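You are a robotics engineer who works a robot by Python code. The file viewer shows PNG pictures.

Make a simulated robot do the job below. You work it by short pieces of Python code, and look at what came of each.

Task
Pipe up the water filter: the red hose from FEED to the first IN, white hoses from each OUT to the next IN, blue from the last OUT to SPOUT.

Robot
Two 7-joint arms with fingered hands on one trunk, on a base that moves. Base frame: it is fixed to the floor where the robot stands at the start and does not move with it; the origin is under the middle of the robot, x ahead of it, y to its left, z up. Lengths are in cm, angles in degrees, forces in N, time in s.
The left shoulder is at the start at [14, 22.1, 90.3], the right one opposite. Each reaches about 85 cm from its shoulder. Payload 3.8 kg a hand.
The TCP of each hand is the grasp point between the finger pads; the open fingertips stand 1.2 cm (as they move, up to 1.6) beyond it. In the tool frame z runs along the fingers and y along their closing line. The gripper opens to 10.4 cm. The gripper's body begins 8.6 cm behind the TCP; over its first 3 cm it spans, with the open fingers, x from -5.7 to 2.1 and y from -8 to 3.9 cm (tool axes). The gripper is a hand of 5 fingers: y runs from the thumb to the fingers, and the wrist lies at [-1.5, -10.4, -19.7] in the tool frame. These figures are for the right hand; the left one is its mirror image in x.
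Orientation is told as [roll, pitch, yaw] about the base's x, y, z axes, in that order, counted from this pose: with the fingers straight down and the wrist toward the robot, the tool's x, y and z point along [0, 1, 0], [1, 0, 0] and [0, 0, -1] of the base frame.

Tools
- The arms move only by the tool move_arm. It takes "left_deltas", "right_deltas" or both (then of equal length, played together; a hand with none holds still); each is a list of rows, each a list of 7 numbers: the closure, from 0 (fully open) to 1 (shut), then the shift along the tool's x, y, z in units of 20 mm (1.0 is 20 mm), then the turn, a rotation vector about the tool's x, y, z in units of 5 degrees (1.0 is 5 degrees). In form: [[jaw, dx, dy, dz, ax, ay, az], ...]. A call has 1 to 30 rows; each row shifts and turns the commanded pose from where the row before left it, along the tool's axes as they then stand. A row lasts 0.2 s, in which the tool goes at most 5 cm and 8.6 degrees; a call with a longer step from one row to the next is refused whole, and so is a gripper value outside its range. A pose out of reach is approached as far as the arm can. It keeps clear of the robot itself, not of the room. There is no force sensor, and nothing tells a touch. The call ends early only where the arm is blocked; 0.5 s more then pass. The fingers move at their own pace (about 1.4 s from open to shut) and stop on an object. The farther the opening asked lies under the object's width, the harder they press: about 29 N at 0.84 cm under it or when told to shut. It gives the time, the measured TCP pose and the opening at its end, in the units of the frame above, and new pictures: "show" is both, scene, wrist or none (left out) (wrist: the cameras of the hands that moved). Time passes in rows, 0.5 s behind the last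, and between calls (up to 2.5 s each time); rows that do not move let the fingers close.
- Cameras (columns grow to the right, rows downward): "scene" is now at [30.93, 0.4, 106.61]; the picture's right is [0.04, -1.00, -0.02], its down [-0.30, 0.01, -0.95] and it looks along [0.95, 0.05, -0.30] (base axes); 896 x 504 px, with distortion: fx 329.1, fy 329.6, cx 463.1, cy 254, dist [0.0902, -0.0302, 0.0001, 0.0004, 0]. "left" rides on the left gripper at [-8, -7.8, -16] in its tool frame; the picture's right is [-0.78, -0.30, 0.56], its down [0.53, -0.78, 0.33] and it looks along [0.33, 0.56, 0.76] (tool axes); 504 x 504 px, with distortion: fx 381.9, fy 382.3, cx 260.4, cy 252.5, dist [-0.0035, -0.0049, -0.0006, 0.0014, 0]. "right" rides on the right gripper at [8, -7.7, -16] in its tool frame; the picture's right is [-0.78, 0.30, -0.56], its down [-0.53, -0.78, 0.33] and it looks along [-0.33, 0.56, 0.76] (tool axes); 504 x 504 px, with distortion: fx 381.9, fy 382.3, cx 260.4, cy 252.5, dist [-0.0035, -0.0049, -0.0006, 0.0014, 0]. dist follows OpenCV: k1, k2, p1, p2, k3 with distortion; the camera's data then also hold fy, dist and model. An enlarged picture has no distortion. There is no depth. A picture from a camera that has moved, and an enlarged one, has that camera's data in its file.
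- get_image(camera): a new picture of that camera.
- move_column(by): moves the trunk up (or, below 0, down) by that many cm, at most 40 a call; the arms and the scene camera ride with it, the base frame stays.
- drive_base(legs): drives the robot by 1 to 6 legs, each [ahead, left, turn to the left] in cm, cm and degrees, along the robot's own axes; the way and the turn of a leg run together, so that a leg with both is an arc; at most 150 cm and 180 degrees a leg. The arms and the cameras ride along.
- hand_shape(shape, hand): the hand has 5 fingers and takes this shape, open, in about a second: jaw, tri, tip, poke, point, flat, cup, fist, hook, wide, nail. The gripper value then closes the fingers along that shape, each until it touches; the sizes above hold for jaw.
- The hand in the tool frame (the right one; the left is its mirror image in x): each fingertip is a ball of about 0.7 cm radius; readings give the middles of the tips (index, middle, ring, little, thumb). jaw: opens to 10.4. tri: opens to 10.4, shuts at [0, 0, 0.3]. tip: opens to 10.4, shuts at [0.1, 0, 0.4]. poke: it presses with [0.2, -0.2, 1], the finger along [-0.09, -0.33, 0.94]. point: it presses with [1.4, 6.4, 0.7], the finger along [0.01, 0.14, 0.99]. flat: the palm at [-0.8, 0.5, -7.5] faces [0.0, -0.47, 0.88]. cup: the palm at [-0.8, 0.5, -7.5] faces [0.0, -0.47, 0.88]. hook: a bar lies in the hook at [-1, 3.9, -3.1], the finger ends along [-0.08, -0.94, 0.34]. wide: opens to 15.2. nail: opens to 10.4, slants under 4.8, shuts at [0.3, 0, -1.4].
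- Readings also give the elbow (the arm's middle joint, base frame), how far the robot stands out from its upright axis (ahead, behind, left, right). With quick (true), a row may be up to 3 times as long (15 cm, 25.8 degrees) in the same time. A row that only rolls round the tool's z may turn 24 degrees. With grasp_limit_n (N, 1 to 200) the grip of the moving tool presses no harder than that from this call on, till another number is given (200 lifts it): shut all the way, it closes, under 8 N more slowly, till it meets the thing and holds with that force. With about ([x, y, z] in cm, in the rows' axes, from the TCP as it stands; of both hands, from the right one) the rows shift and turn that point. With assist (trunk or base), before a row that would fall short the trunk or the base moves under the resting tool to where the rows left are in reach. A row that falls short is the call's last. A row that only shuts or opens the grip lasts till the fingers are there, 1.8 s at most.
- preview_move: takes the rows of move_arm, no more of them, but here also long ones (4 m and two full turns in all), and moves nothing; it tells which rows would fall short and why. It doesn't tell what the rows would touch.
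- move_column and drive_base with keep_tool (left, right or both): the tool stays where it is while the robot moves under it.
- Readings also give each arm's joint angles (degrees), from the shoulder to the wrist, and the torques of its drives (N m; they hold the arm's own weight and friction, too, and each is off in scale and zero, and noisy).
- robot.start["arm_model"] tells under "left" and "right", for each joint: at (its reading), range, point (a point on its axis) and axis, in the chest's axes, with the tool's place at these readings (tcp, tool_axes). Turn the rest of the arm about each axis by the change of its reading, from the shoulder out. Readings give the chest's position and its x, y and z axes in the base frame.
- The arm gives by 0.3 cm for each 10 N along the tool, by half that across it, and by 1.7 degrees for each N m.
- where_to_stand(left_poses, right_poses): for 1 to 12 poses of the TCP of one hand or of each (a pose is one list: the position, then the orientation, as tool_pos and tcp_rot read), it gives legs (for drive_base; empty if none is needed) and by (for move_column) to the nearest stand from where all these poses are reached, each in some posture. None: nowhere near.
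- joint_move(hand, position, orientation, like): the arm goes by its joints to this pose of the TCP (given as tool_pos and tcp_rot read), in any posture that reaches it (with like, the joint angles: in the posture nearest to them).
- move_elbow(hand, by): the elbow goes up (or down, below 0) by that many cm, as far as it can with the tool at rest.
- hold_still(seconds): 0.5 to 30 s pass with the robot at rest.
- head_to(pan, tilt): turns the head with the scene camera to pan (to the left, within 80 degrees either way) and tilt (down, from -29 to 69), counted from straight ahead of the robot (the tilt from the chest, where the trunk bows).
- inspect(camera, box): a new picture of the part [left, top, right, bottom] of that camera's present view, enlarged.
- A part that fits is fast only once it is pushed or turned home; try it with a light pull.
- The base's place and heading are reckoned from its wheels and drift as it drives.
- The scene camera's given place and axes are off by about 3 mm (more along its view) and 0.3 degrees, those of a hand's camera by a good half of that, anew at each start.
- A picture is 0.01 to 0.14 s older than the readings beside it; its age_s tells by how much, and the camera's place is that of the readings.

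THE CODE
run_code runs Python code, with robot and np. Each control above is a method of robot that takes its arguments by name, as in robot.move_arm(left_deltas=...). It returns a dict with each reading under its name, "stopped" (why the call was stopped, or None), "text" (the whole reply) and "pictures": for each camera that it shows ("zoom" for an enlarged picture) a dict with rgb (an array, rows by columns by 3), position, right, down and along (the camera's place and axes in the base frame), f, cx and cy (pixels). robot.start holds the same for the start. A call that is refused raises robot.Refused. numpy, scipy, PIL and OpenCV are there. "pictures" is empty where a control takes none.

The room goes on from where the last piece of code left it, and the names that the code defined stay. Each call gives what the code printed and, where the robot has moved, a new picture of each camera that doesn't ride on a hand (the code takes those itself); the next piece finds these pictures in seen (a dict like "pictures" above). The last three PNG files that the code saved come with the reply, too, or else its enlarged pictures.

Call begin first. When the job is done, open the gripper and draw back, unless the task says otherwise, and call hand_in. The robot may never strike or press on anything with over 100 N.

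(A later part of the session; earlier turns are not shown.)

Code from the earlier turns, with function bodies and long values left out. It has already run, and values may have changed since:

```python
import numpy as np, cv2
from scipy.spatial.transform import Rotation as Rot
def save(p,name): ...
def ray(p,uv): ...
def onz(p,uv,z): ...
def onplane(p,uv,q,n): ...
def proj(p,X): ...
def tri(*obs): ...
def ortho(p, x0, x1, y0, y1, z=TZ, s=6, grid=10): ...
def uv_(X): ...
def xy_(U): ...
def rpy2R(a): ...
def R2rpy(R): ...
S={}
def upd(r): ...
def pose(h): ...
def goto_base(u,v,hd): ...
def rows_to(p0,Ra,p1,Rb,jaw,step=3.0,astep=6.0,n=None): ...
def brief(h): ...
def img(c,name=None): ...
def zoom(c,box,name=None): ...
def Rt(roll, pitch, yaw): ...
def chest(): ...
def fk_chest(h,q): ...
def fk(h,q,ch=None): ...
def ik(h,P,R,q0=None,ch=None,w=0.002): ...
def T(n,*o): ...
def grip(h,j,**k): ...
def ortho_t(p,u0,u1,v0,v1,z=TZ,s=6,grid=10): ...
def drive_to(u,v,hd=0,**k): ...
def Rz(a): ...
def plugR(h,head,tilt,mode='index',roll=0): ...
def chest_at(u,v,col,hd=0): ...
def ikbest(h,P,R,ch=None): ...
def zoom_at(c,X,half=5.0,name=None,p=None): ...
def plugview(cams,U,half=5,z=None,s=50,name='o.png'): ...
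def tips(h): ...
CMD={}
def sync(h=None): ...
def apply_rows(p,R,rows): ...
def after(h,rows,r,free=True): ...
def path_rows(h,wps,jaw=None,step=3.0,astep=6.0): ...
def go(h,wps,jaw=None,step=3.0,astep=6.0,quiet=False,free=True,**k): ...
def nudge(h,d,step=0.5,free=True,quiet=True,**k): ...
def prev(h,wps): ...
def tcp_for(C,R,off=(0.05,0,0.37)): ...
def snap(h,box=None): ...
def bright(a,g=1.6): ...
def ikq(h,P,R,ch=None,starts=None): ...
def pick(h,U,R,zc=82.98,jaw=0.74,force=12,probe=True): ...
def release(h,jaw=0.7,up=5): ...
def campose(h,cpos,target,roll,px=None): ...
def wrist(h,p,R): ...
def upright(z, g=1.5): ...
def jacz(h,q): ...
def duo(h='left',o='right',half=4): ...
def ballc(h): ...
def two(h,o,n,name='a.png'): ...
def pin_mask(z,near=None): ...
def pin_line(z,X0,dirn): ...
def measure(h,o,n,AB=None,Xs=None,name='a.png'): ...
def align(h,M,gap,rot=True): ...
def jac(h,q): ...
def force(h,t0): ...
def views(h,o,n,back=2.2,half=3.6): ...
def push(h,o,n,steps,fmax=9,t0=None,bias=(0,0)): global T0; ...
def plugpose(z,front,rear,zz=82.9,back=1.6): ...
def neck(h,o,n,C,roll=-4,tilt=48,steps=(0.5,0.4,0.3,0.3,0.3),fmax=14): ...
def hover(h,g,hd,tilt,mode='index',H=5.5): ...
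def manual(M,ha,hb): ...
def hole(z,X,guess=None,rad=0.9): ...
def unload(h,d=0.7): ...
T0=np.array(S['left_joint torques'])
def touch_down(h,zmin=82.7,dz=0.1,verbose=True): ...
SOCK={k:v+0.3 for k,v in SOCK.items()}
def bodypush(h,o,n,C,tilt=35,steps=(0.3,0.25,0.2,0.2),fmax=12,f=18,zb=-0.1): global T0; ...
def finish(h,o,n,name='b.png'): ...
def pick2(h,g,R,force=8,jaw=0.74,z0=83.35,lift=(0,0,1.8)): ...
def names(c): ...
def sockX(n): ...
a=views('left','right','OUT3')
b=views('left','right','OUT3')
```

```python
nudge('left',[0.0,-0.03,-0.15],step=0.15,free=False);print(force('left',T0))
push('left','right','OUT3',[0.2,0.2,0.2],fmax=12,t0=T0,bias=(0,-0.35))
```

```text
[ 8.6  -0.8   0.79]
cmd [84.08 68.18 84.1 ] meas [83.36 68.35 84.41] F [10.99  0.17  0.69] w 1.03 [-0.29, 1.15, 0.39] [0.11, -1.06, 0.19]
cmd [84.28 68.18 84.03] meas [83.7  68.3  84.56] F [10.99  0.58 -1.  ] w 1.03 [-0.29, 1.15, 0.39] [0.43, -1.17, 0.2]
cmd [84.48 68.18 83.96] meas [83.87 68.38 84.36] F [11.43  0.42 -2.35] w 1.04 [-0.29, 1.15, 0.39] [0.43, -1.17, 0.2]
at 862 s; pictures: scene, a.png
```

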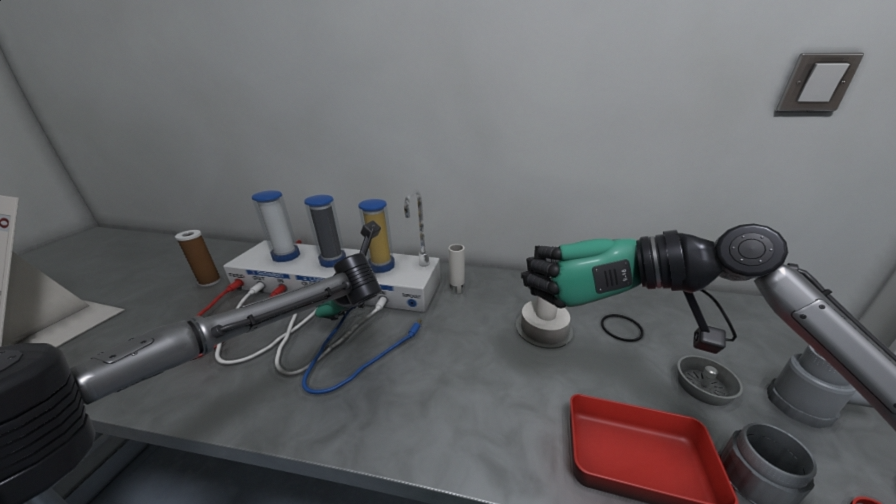

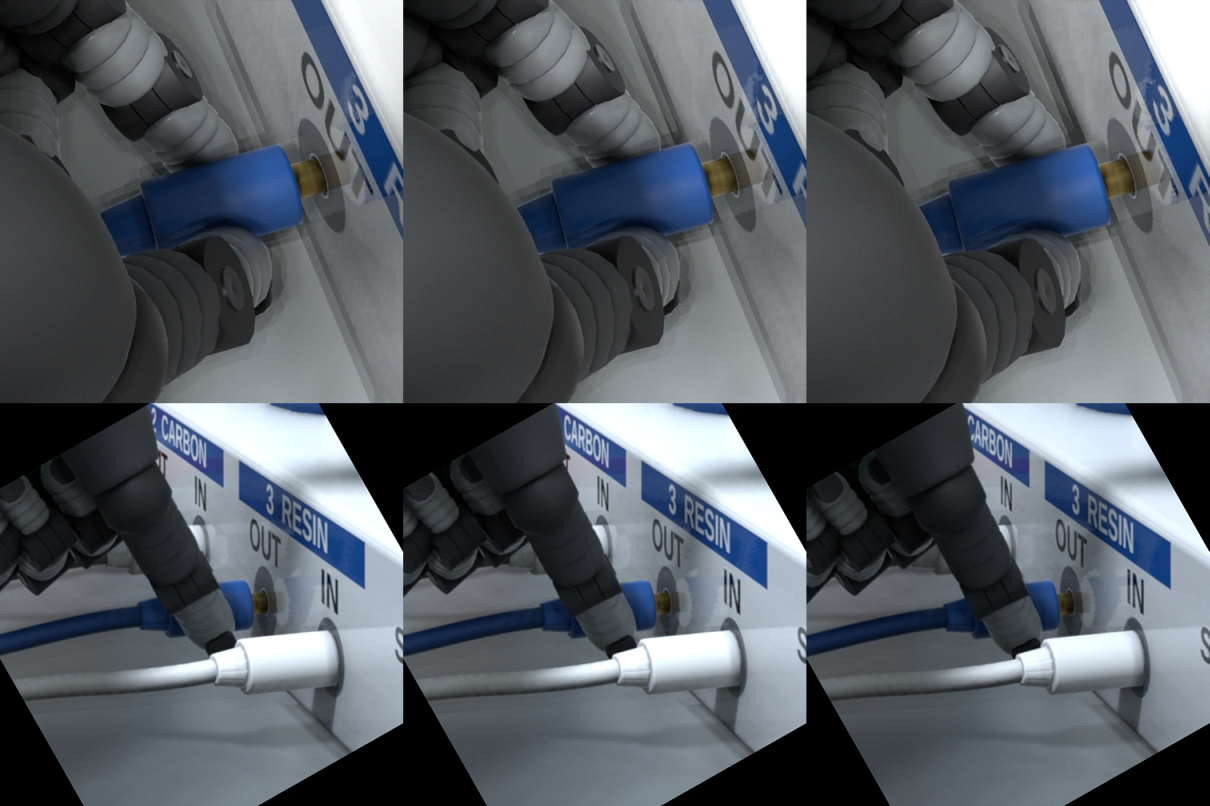

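```python
ims=[]
for d in ([0.03,-0.15,0.12],[0.1,-0.12,0.0]):
    nudge('left',d,step=0.15,free=False);print(force('left',T0),uv_(pose('left')[0]),S['left_fingertips'][0],S['left_fingertips'][4]);ims.append(views('left','right','OUT3'))
save(np.hstack(ims),'a.png')
```

```text
[-1.31 -2.82 13.25] [84.35 68.12 83.65] [-0.25, 0.79, 0.32] [0.25, -0.64, 0.01]
[ 0.43 -2.69 13.13] [84.37 68.11 83.65] [-0.25, 0.79, 0.32] [0.25, -0.64, 0.01]
at 863 s; pictures: scene, a.png
```

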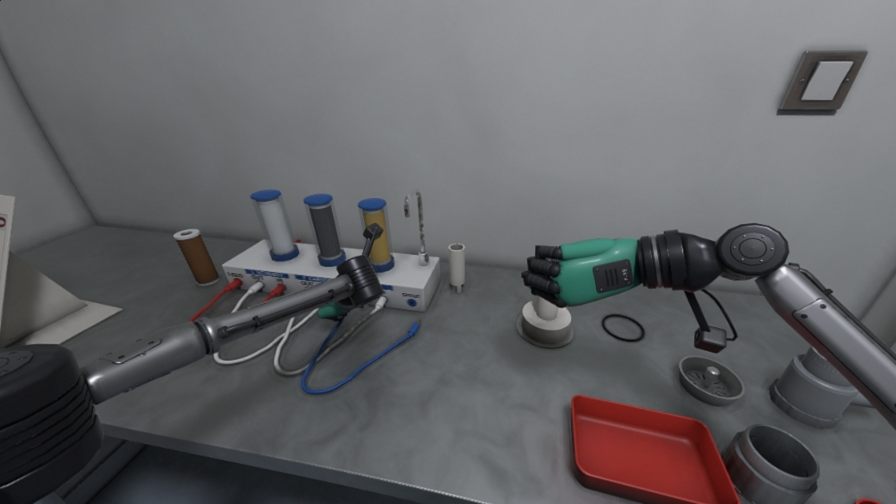

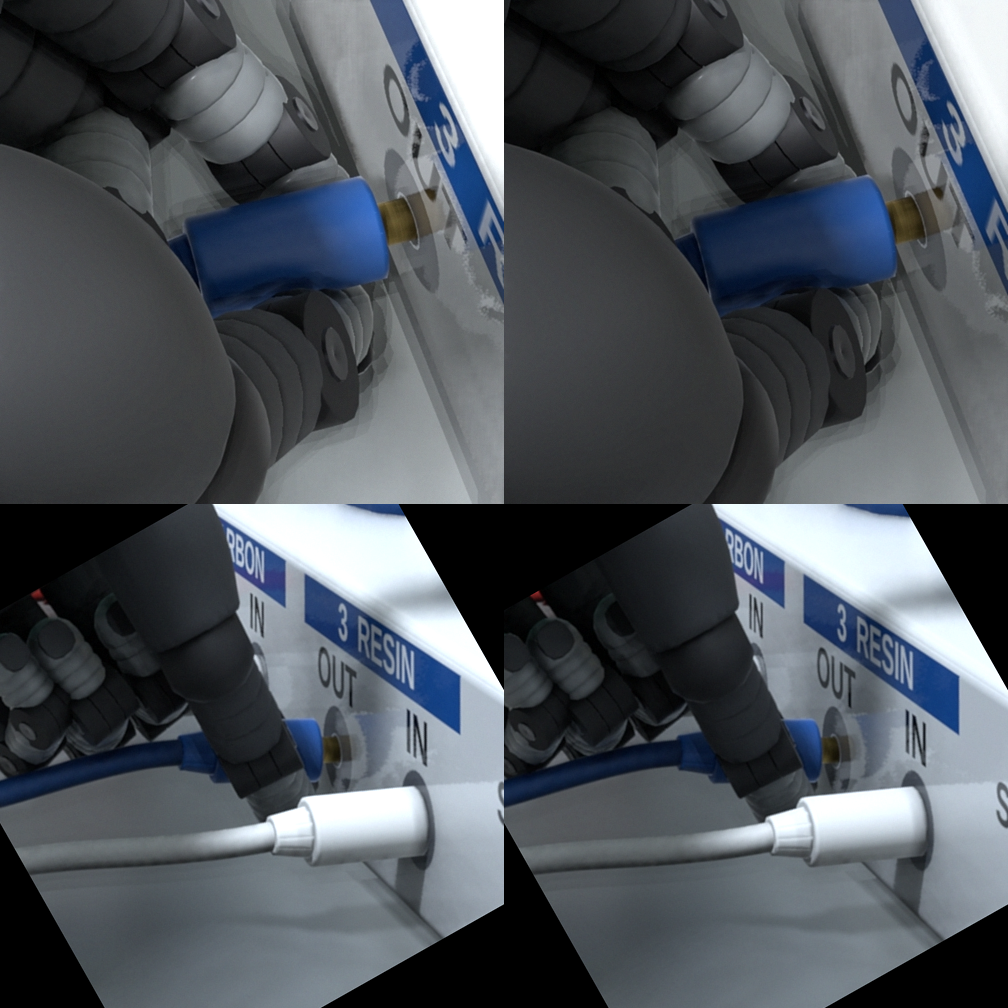

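```python
grip('left',0.73)
print(force('left',T0),uv_(pose('left')[0]));a=views('left','right','OUT3')
nudge('left',[-1.3,0.3,0.6],step=0.4,free=False)
print(force('left',T0),uv_(pose('left')[0]),tips('left')[[0,4]]);b=views('left','right','OUT3')
save(np.hstack([a,b]),'a.png')
```

```text
[-1.53 -0.58  1.01] [84.62 67.92 84.19]
[-2.01 -0.85  1.65] [83.37 68.23 84.8 ] [[83.61 70.32 84.35]
 [83.51 66.03 84.67]]
at 865 s; pictures: scene, a.png
```

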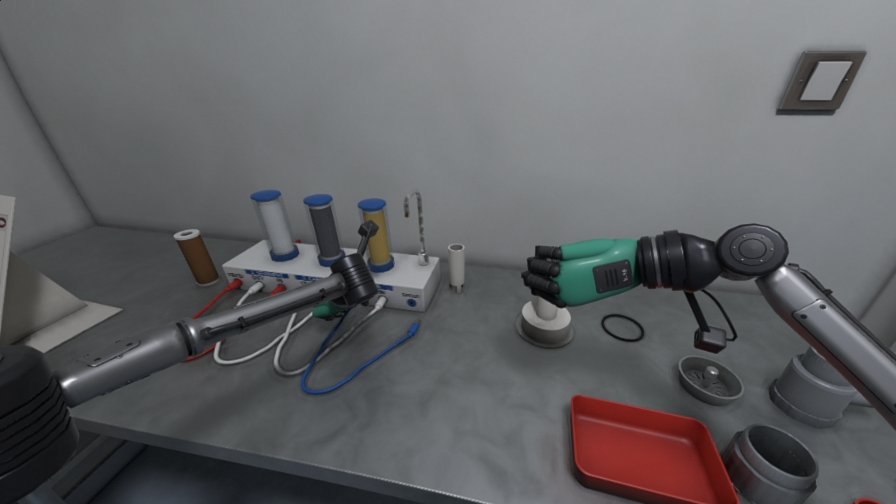

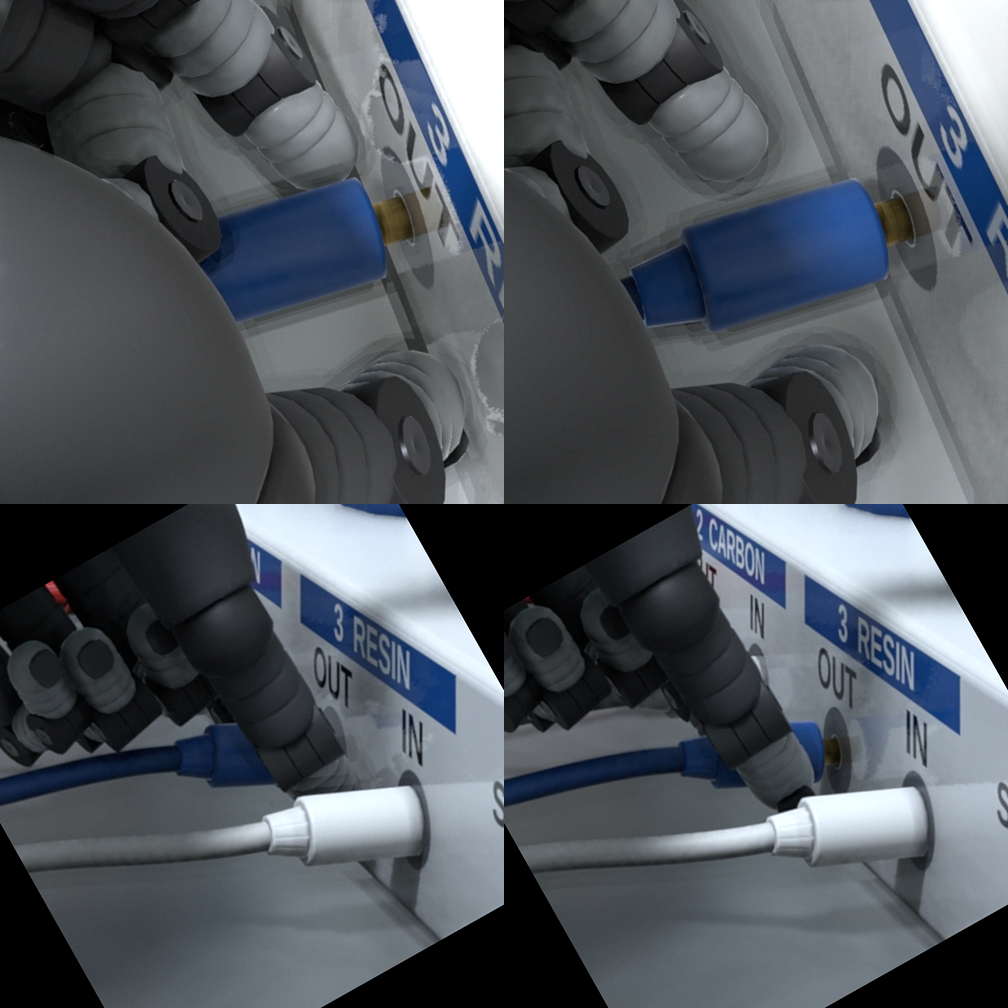

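```python
def regrip(h,o,n,C,tilt=36,hd=0,roll=-2,f=18):
    global T0
    off=(0.05 if h=='right' else -0.05,0,0.35);sg=1 if h=='left' else -1
    grip(h,0.75);RB=plugR(h,hd,tilt,roll=roll*sg)
    go(h,[(tcp_for(xy_(C),RB,off),RB)],step=0.5,astep=3);a=views(h,o,n)
    T0=np.array(S[h+'_joint torques'])
    grip(h,1.0,grasp_limit_n=f);print(S[h+'_width'],S[h+'_fingertips'][0],S[h+'_fingertips'][4],force(h,T0))
    save(np.hstack([a,views(h,o,n)]),'b.png')
def push2(h,o,n,N,du=0.2,fmax=12.5,tv=-0.8,tz=0.3,g=0.03):
    ims=[]
    for i in range(N):
        F=force(h,T0)
        nudge(h,[du,float(np.clip(-(F[1]-tv)*g,-.08,.08)),float(np.clip(-(F[2]-tz)*g,-.1,.08))],step=0.15,free=False);F=force(h,T0)
        print('cmd',uv_(CMD[h][0]),'meas',uv_(pose(h)[0]),'F',F,'w',S[h+'_width'],S[h+'_fingertips'][0],S[h+'_fingertips'][4])
        ims.append(views(h,o,n))
        if F[0]>fmax or abs(F[2])>6: break
    im=np.hstack(ims[-4:]);save(cv2.resize(im,None,fx=.8,fy=.8,interpolation=cv2.INTER_AREA),'a.png')
regrip('left','right','OUT3',[83.45,68.33,84.38],hd=4)
push2('left','right','OUT3',3,du=0.25)
```

```text
left uvz [83.29 68.32 84.77] rpy [-35.7, 2.4, 75.1] w 2.69 elbow [ 40.98  69.4  105.7 ] q [84.4, 28.9, -86.3, 67.7, 30.7, -78.2, 142.7] t 867.2
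1.0 [-0.1, 0.99, 0.4] [-0.04, -1.27, 0.33] [0.69 0.64 0.61]
cmd [83.47 68.28 84.65] meas [83.42 68.36 84.71] F [ 3.   -0.19  1.89] w 0.94 [-0.1, 0.99, 0.4] [0.12, -1.21, 0.2]
cmd [83.72 68.26 84.6 ] meas [83.45 68.39 84.7 ] F [ 4.89 -0.85  1.9 ] w 0.92 [-0.06, 1.03, 0.42] [0.12, -1.21, 0.2]
cmd [83.97 68.26 84.56] meas [83.56 68.33 84.66] F [ 7.79 -0.19  2.22] w 0.91 [-0.06, 1.03, 0.42] [0.2, -1.3, 0.24]
at 871 s; pictures: scene, b.png, a.png
```

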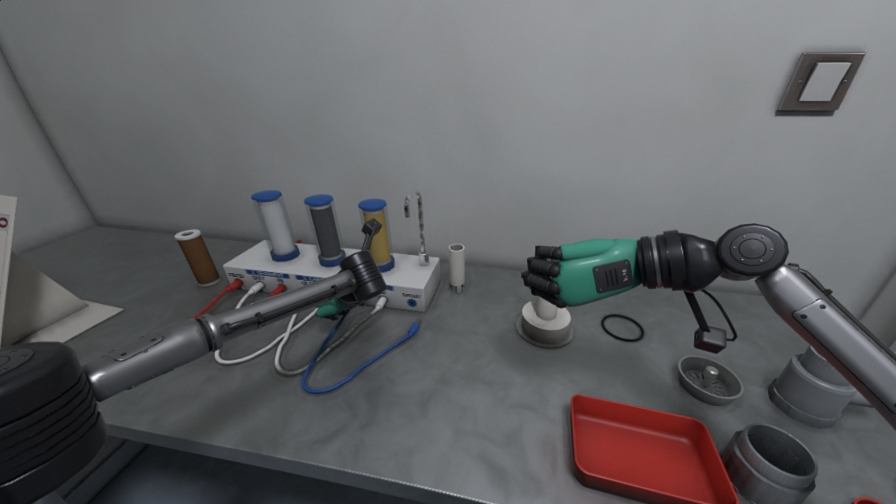

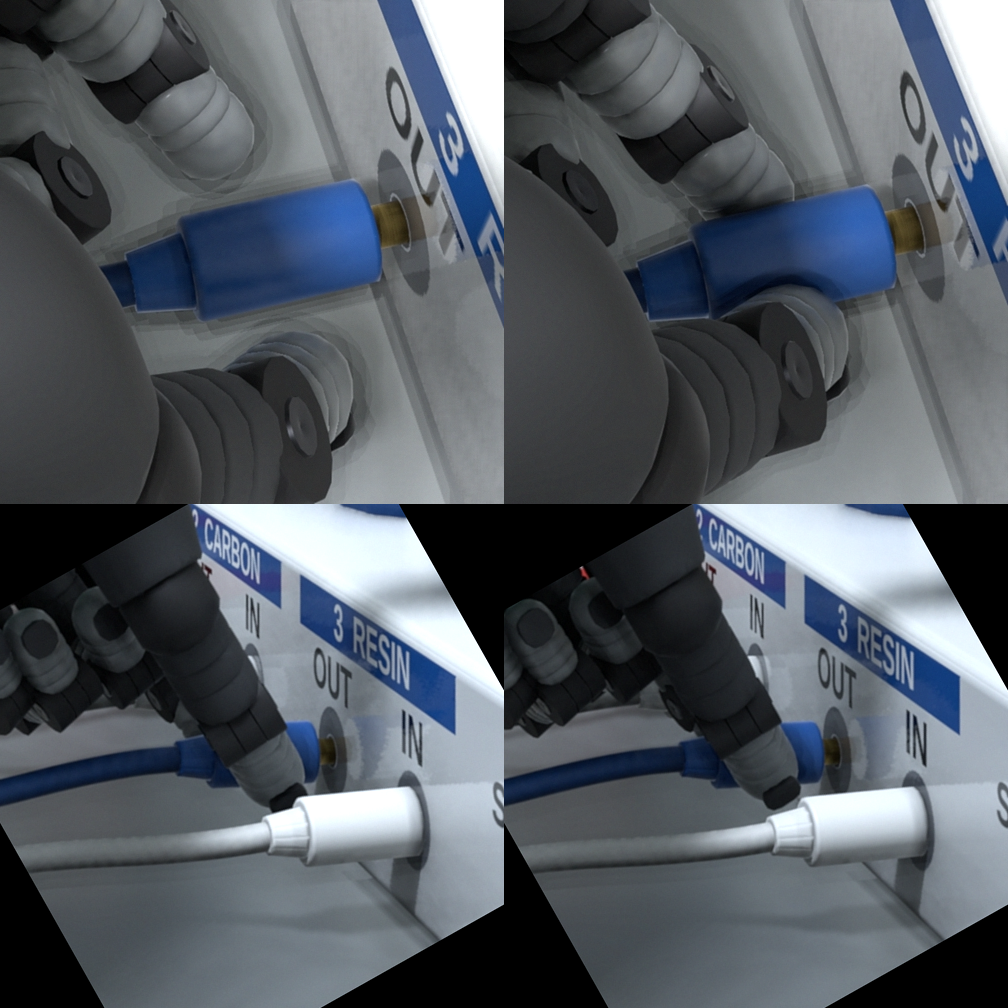

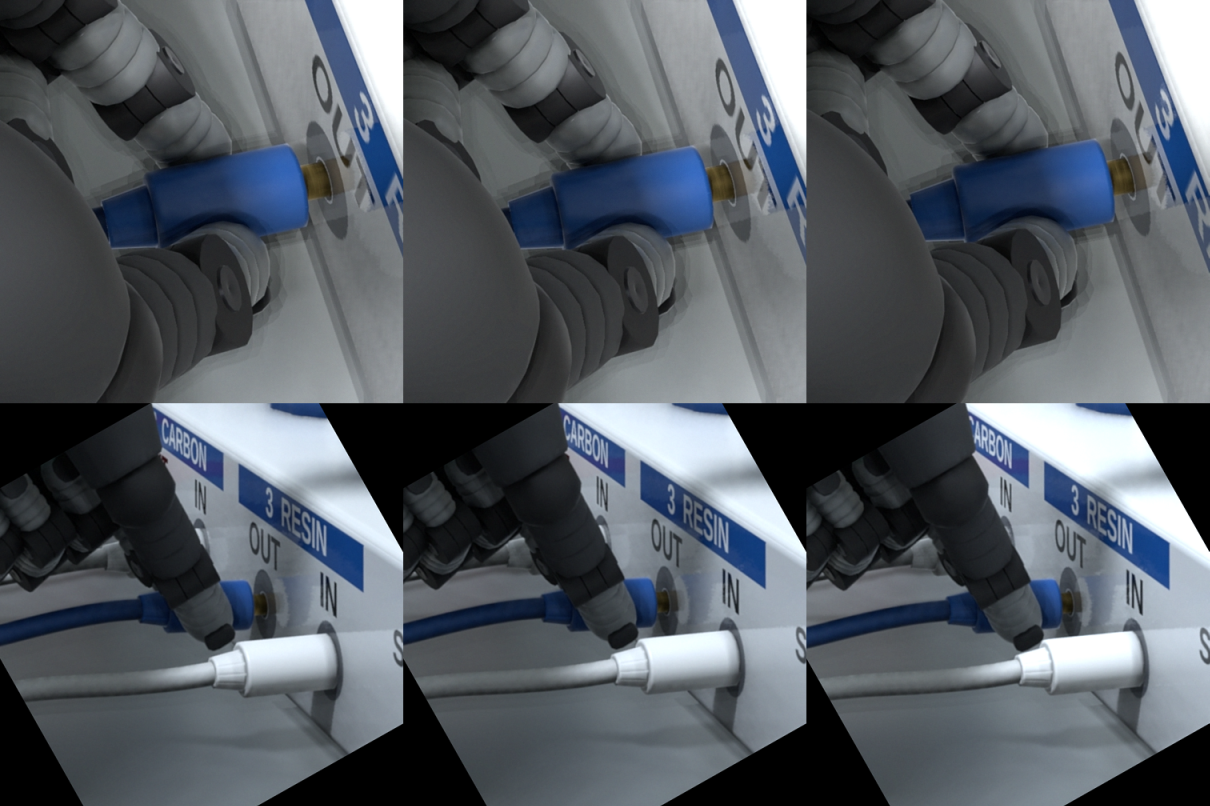

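```python
push2('left','right','OUT3',3,du=0.2,fmax=13,tz=0.5)
```

```text
cmd [84.17 68.24 84.5 ] meas [83.78 68.34 84.66] F [ 9.91 -0.28  1.77] w 0.91 [-0.06, 1.03, 0.42] [0.2, -1.3, 0.24]
cmd [84.37 68.23 84.47] meas [84.07 68.34 84.62] F [8.4  0.64 0.71] w 0.91 [-0.06, 1.03, 0.42] [0.07, -1.24, 0.23]
cmd [84.57 68.18 84.46] meas [84.11 68.34 84.63] F [9.71 0.28 2.45] w 0.91 [-0.06, 1.03, 0.42] [0.07, -1.24, 0.23]
at 873 s; pictures: scene, a.png
```

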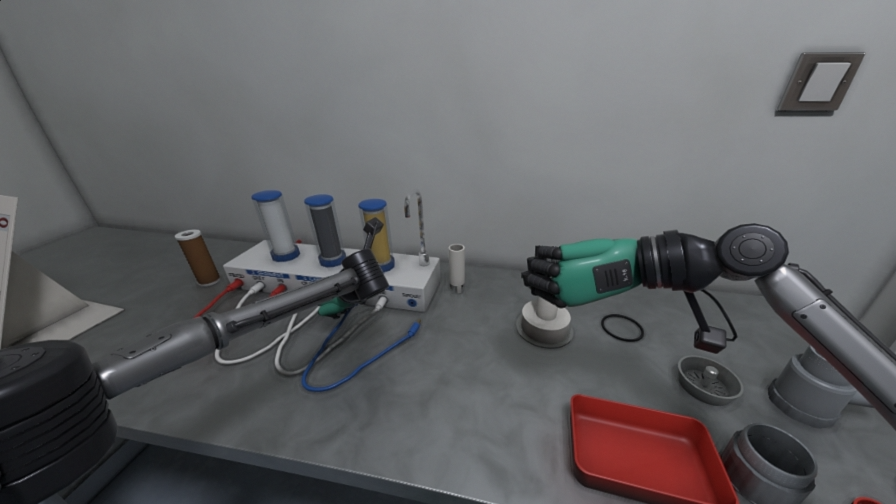

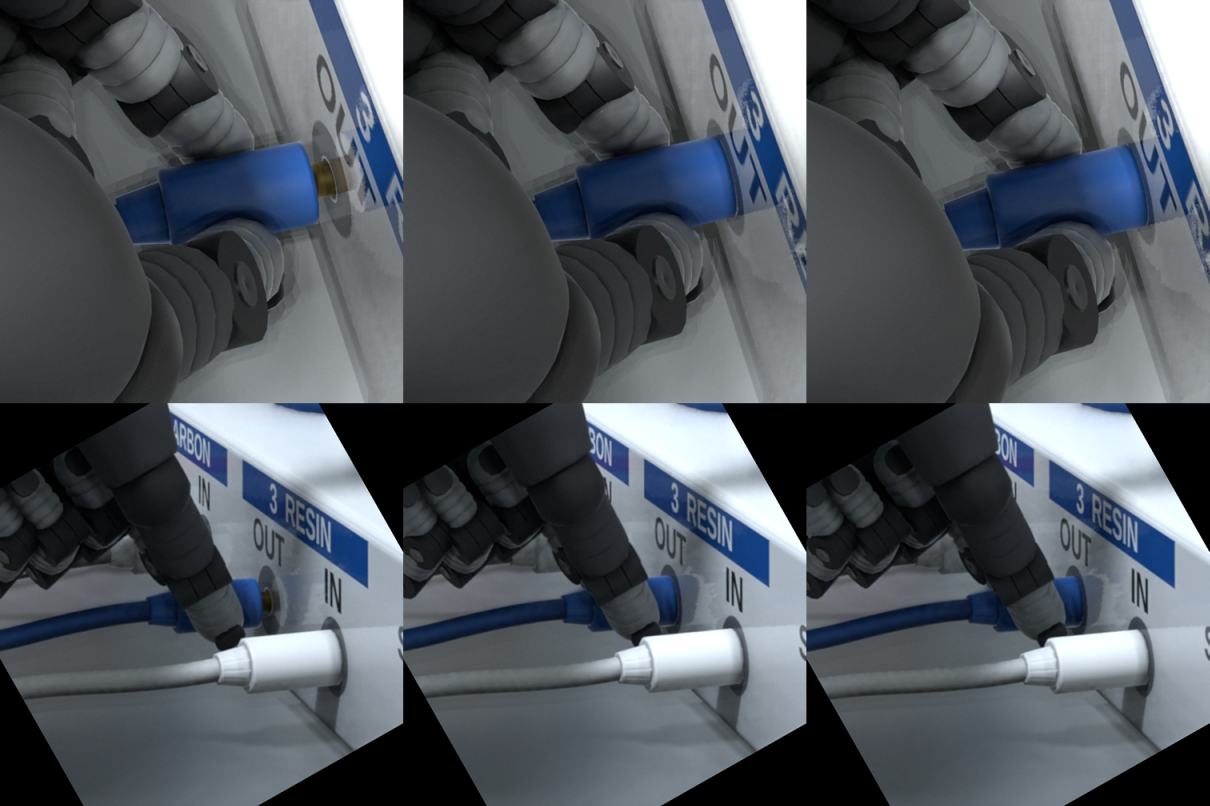

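```python
push2('left','right','OUT3',1,du=0.15,fmax=13,tz=0.5)
finish('left','right','OUT3')
```

```text
cmd [84.72 68.15 84.4 ] meas [84.12 68.32 84.65] F [11.13 -0.51  2.28] w 0.91 [-0.06, 1.03, 0.42] [0.07, -1.24, 0.23]
pull [-2.33 -1.6  -1.17]
at 879 s; pictures: scene, a.png, b.png
```

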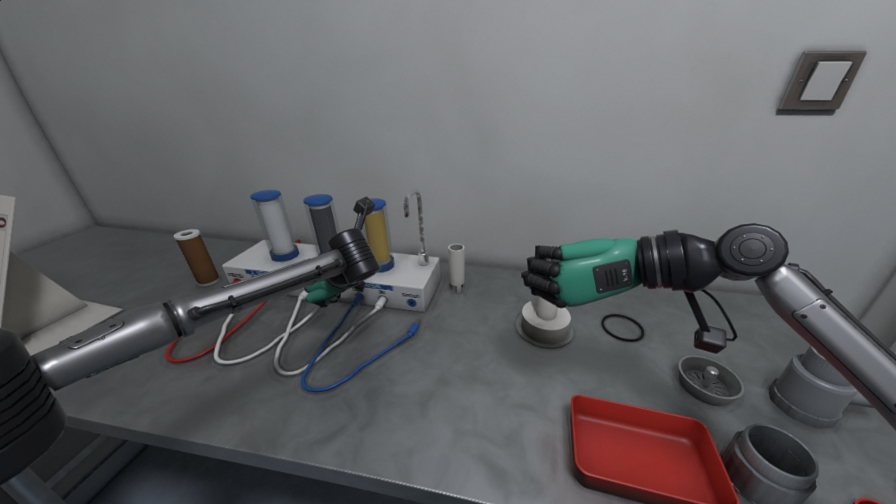

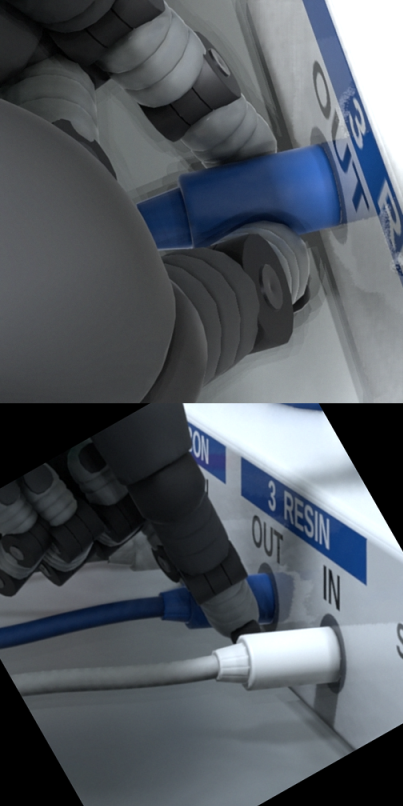

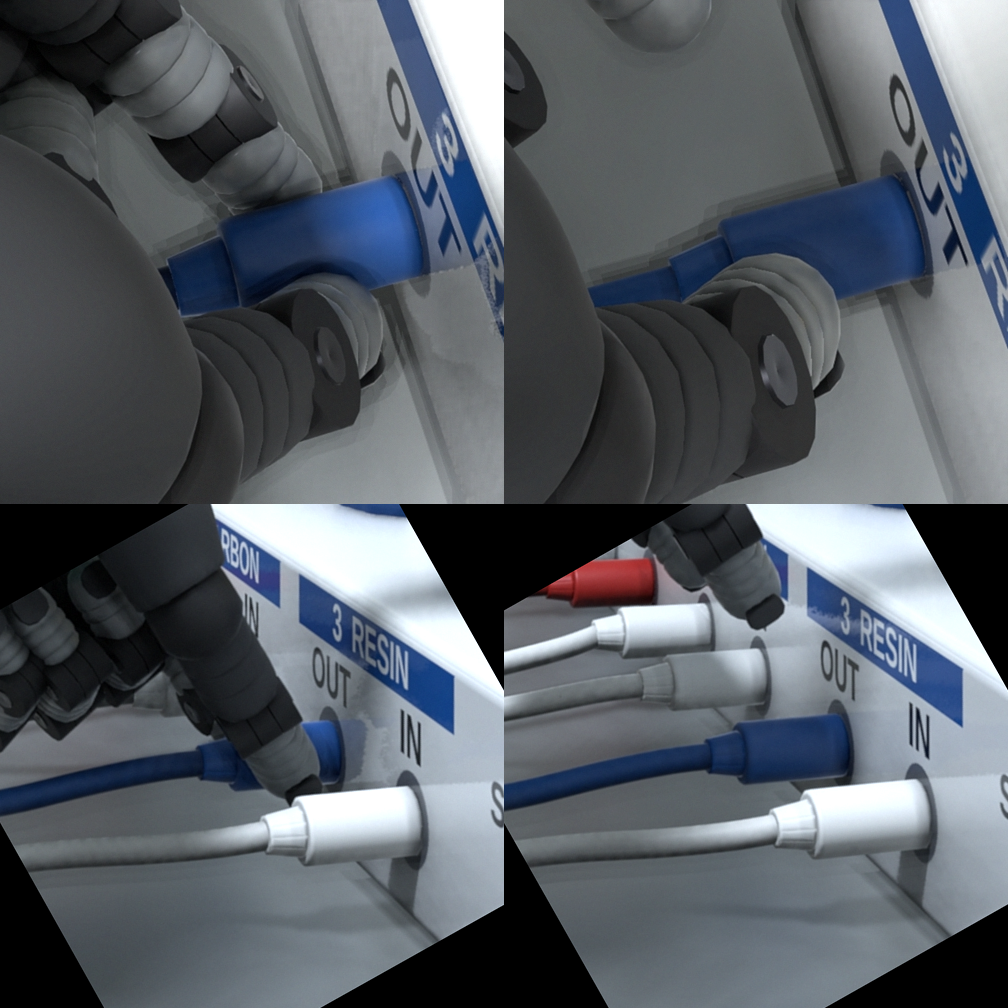

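```python
PO,RO=campose('right',xy_([68,6,101]),xy_([83,55,85]),-120,(150,220))
print(uv_(PO),prev('right',[(PO,RO)]))
go('right',[(PO+xy_([0,0,1]),RO),(PO,RO)],astep=6)
s=img('scene');g=uv_(onz(s,[413,331],82.9));print(g)
P,RL=hover('left',[g[0],g[1]],-10,34,H=6);print(uv_(P))
w=[(xy_([79,64,91]),plugR('left',0,34)),(P+np.array([0,0,1.5]),RL),(P,RL)];t=prev('left',w);print(t)
if t.startswith('every'):
    go('left',w,jaw=0.74,step=2,astep=5)
    Z=plugview(['left','right'],[g[0],g[1]],half=5,s=50,z=82.9)
```

```text
[ 75.6   23.9  102.06] every row is in reach
right uvz [ 75.51  24.01 102.17] rpy [-70.2, 7.7, 113.9] w 0.71 elbow [ 43.14 -10.86  98.45] q [37.2, 54.1, -12.6, 107.9, 109.1, -62.5, -127.6] t 879.9
[79.76 53.74 82.9 ]
[78.53 51.28 88.9 ]
every row is in reach
left uvz [78.63 51.28 88.89] rpy [-34.1, 0.2, 61.1] w 2.39 elbow [ 42.61  67.53 106.6 ] q [87.5, 23.9, -88.0, 89.0, 30.9, -92.5, 144.9] t 882.6
at 883 s; pictures: scene, o.png
```

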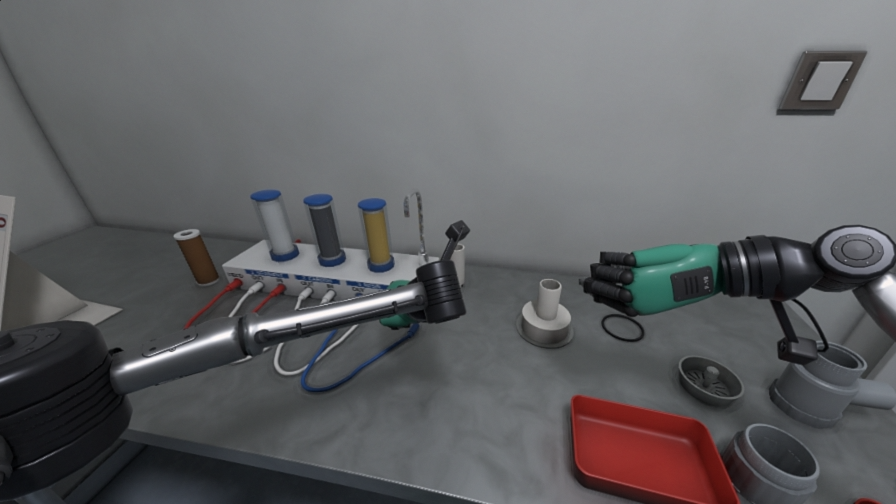

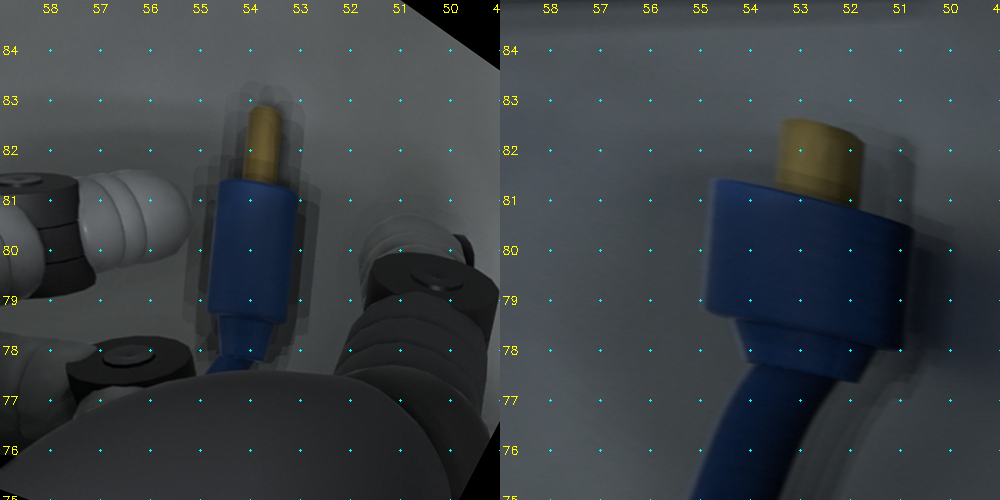

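```python
RL=plugR('left',-4.5,36)
pick2('left',[79.75,54.0],RL,force=8,z0=83.35,lift=(0,0,1.8))
go('left',[(xy_([79.8,56.3,85.3]),plugR('left',0,36))],step=0.8,astep=2)
M=measure('left','right','SPOUT')
```

```text
left uvz [79.51 53.97 83.64] rpy [-36.1, 0.0, 66.4] w 2.39 elbow [ 42.36  66.75 104.45] q [82.9, 22.8, -90.7, 82.4, 26.2, -88.6, 151.0] t 884.8
83.51 83.54 [22.58 -0.11  7.1   0.73 -0.74 -0.07 -0.03] fz 0.3
83.41 83.49 [22.45  0.    7.    0.75 -0.71 -0.08 -0.04] fz 0.4
83.31 83.27 [22.58 -0.02  6.92  1.15 -0.75 -0.09 -0.03] fz 0.1
83.21 83.26 [21.95  0.04  7.17  0.73 -0.53 -0.04 -0.09] fz 0.8
83.11 83.25 [20.12 -0.04  6.55  0.23 -0.4  -0.02 -0.08] fz 2.3
True [[80.03 56.   83.  ]
 [79.54 51.85 83.04]]
888.0 2.76 [-0.15, 1.99, 0.4] [-0.02, -2.13, 0.15]
889.2 0.83 [-0.1, 0.87, 0.33] [-0.15, -1.6, 0.3]
890.3 1.06 [-0.1, 0.87, 0.33] [-0.15, -1.6, 0.3]
left uvz [79.95 56.39 85.24] rpy [-35.9, 0.1, 71.0] w 1.09 elbow [ 42.45  67.17 105.25] q [84.3, 23.4, -89.4, 81.0, 28.0, -91.2, 151.3] t 891.3
hole [86.16 56.64 84.08] [0.16, 0.16] tip [83.23 56.13 84.52] [0.14, 0.14] hole-tip [ 2.92  0.51 -0.44] yaw -2.4 pitch(up) 1.0 tip-ball [ 3.09 -0.16 -0.45] w 1.09
at 891 s; pictures: scene, c.png, a.png
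```

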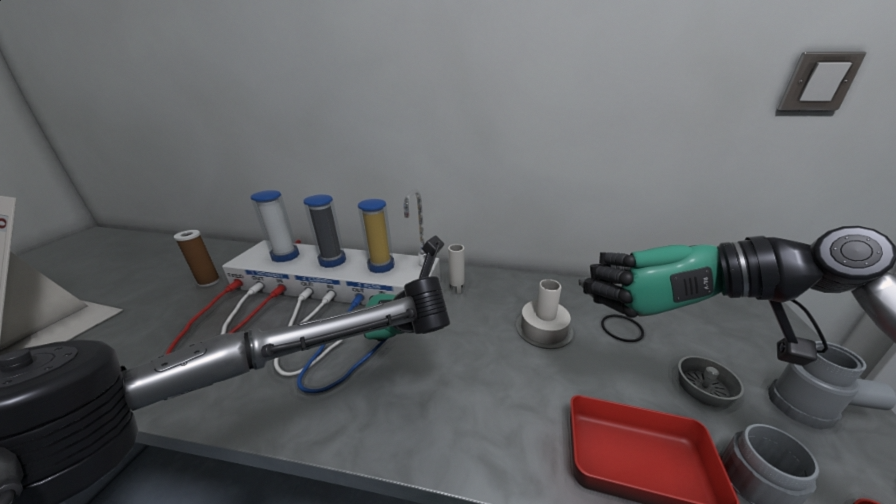

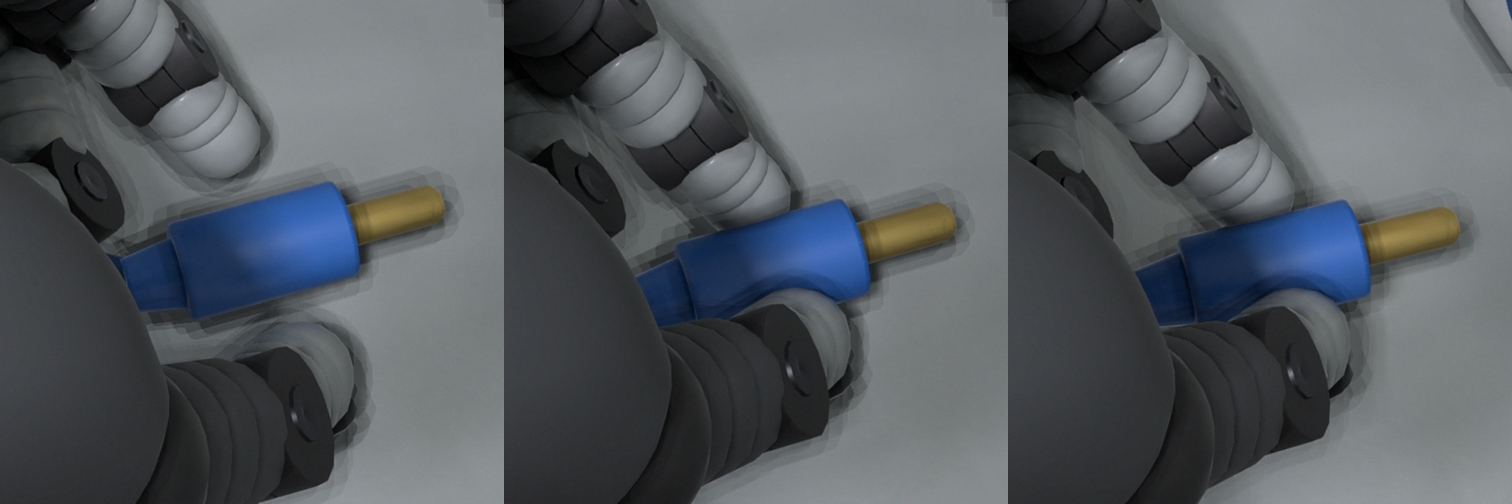

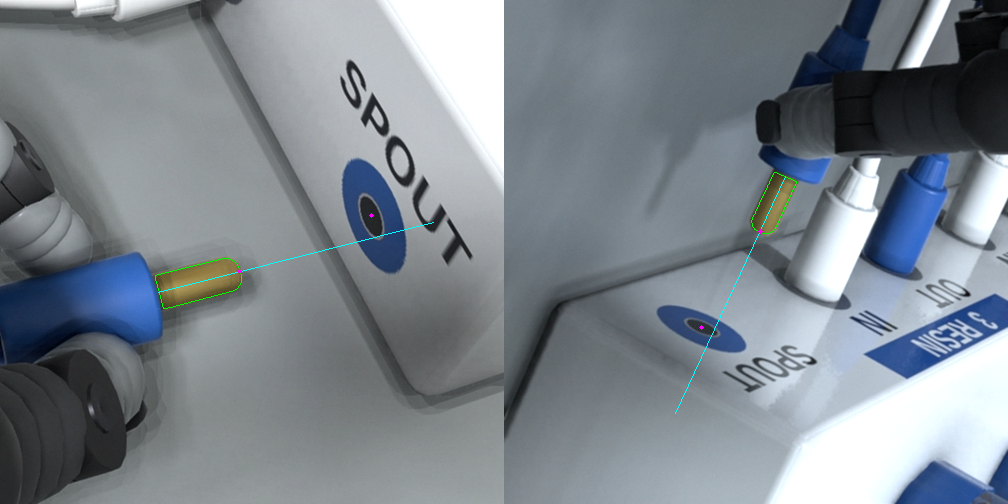

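```python
def align2(h,M,gap,hd=2.0,rot=True):
    p,R=CMD[h];m,_=pose(h);U=xy_([np.cos(np.radians(hd)),np.sin(np.radians(hd)),0])
    ax=np.cross(M['d'],U);Q=Rot.from_rotvec(ax).as_matrix() if rot else np.eye(3)
    tipc=p+(M['Xt']-m);newtip=tipc+(M['Xh']-M['Xt'])-gap*U
    go(h,[(newtip+Q@(p-tipc),Q@R)],step=0.6,astep=2,quiet=True)
def sockX(n): return xy_([86.1 if n=='SPOUT' else 85.8,SOCK[n],84.2])
SOCK['SPOUT']=56.6
align2('left',M,0.55)
M=measure('left','right','SPOUT')
```

```text
hole [86.1  56.54 84.09] [0.09, 0.09] tip [85.53 56.54 84.11] [0.16, 0.16] hole-tip [ 0.57 -0.   -0.02] yaw 2.0 pitch(up) -0.5 tip-ball [ 3.09  0.02 -0.53] w 1.09
at 893 s; pictures: scene, a.png
```

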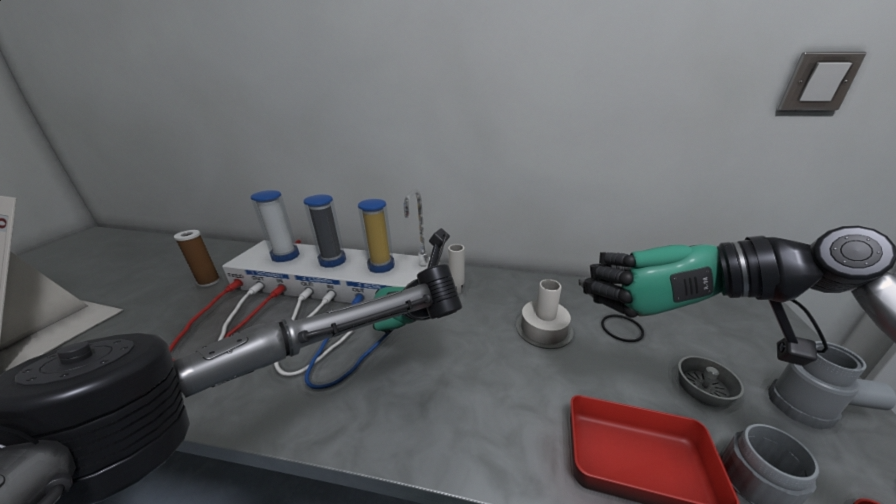

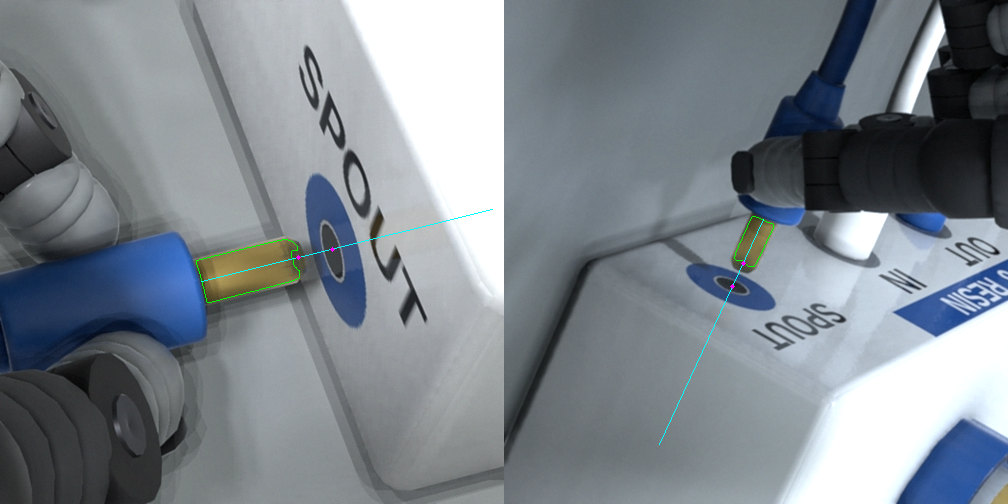

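```python
nudge('left',[0.2,0.0,-0.01],free=False)
push('left','right','SPOUT',[0.35,0.25,0.25,0.25],fmax=3.5,bias=(0.0,-0.05))
```

```text
cmd [82.77 56.57 84.88] meas [82.83 56.52 84.81] F [ 0.56  0.24 -0.19] w 1.01 [-0.1, 0.87, 0.33] [-0.22, -1.59, 0.2]
cmd [83.02 56.57 84.87] meas [82.96 56.58 84.87] F [ 0.78  0.77 -0.48] w 1.01 [-0.1, 0.87, 0.33] [-0.22, -1.59, 0.2]
cmd [83.27 56.57 84.86] meas [83.14 56.61 84.79] F [ 3.11  1.04 -0.5 ] w 1.01 [-0.1, 0.87, 0.33] [-0.08, -1.59, 0.27]
cmd [83.52 56.57 84.84] meas [83.33 56.65 84.87] F [4.16 0.42 0.18] w 0.78 [-0.1, 0.81, 0.47] [-0.01, -1.54, 0.3]
at 896 s; pictures: scene, a.png
```

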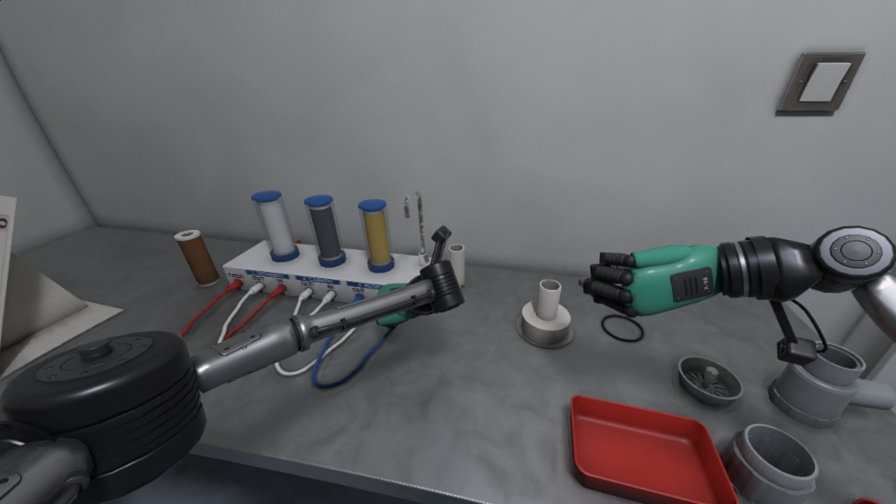

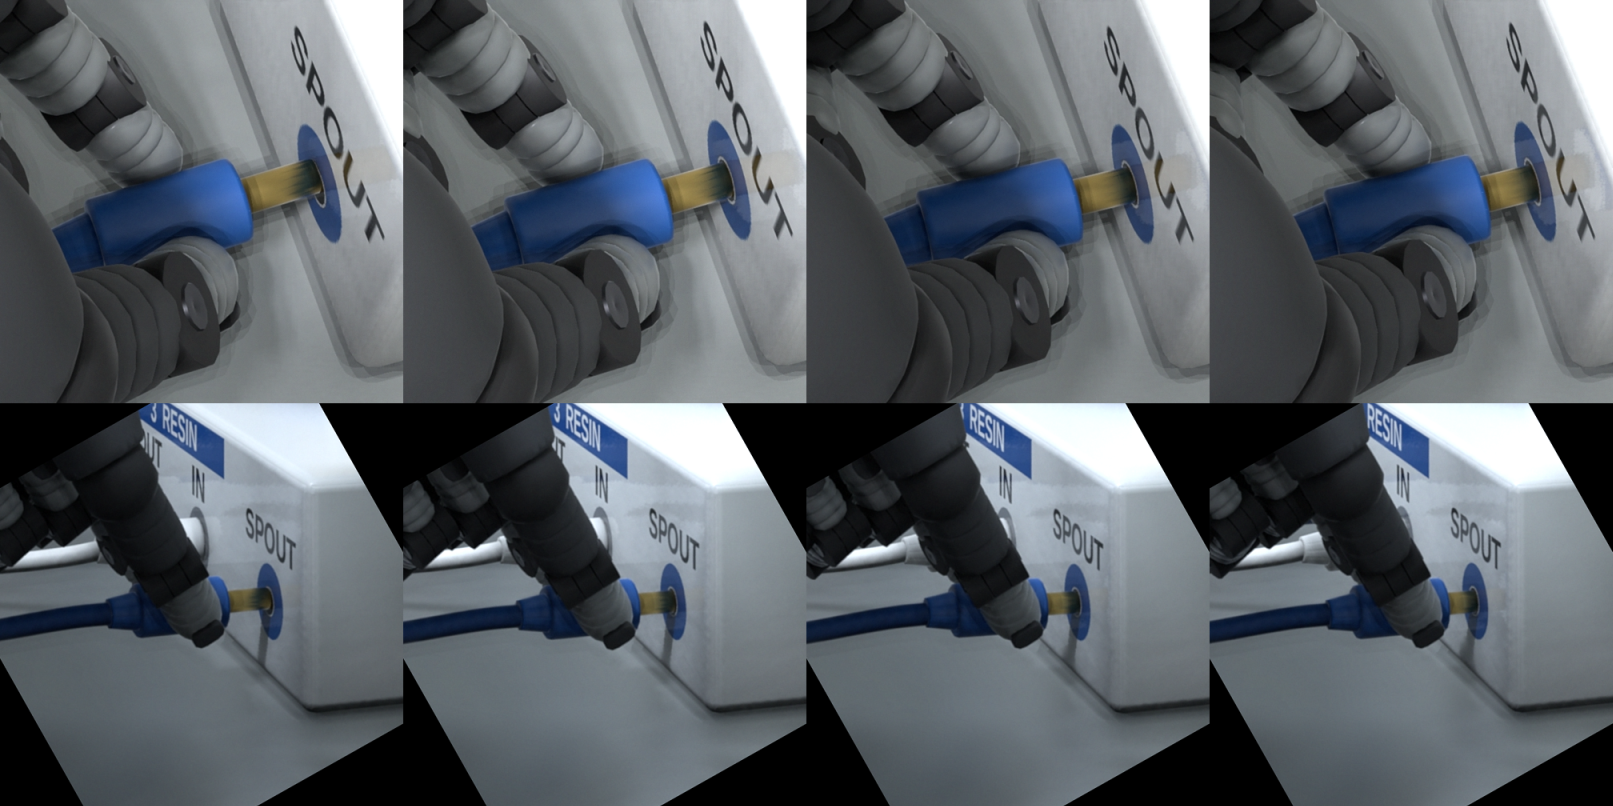

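```python
nudge('left',[-0.2,-0.06,0],step=0.2,free=False)
grip('left',1.0,grasp_limit_n=16);print(force('left',T0),S['left_fingertips'][0],S['left_fingertips'][4])
push2('left','right','SPOUT',4,du=0.2,fmax=6.5,tv=-0.5,tz=0.5)
```

```text
[-0.14 -0.07 -0.7 ] [-0.26, 0.76, 0.43] [-0.11, -1.39, 0.27]
cmd [83.52 56.5  84.88] meas [83.42 56.44 84.85] F [ 2.64  1.05 -1.23] w 0.9 [-0.1, 0.92, 0.39] [-0.06, -1.54, 0.27]
cmd [83.72 56.45 84.93] meas [83.67 56.45 84.95] F [ 3.57  0.49 -0.8 ] w 0.76 [-0.17, 0.8, 0.42] [-0.09, -1.4, 0.31]
cmd [83.92 56.42 84.97] meas [83.79 56.43 84.93] F [ 4.76  0.51 -0.5 ] w 0.76 [-0.17, 0.8, 0.42] [-0.09, -1.4, 0.31]
cmd [84.12 56.39 85.  ] meas [83.81 56.43 85.03] F [ 5.23 -0.07  0.71] w 0.76 [-0.2, 0.81, 0.38] [-0.09, -1.4, 0.31]
at 901 s; pictures: scene, a.png
```

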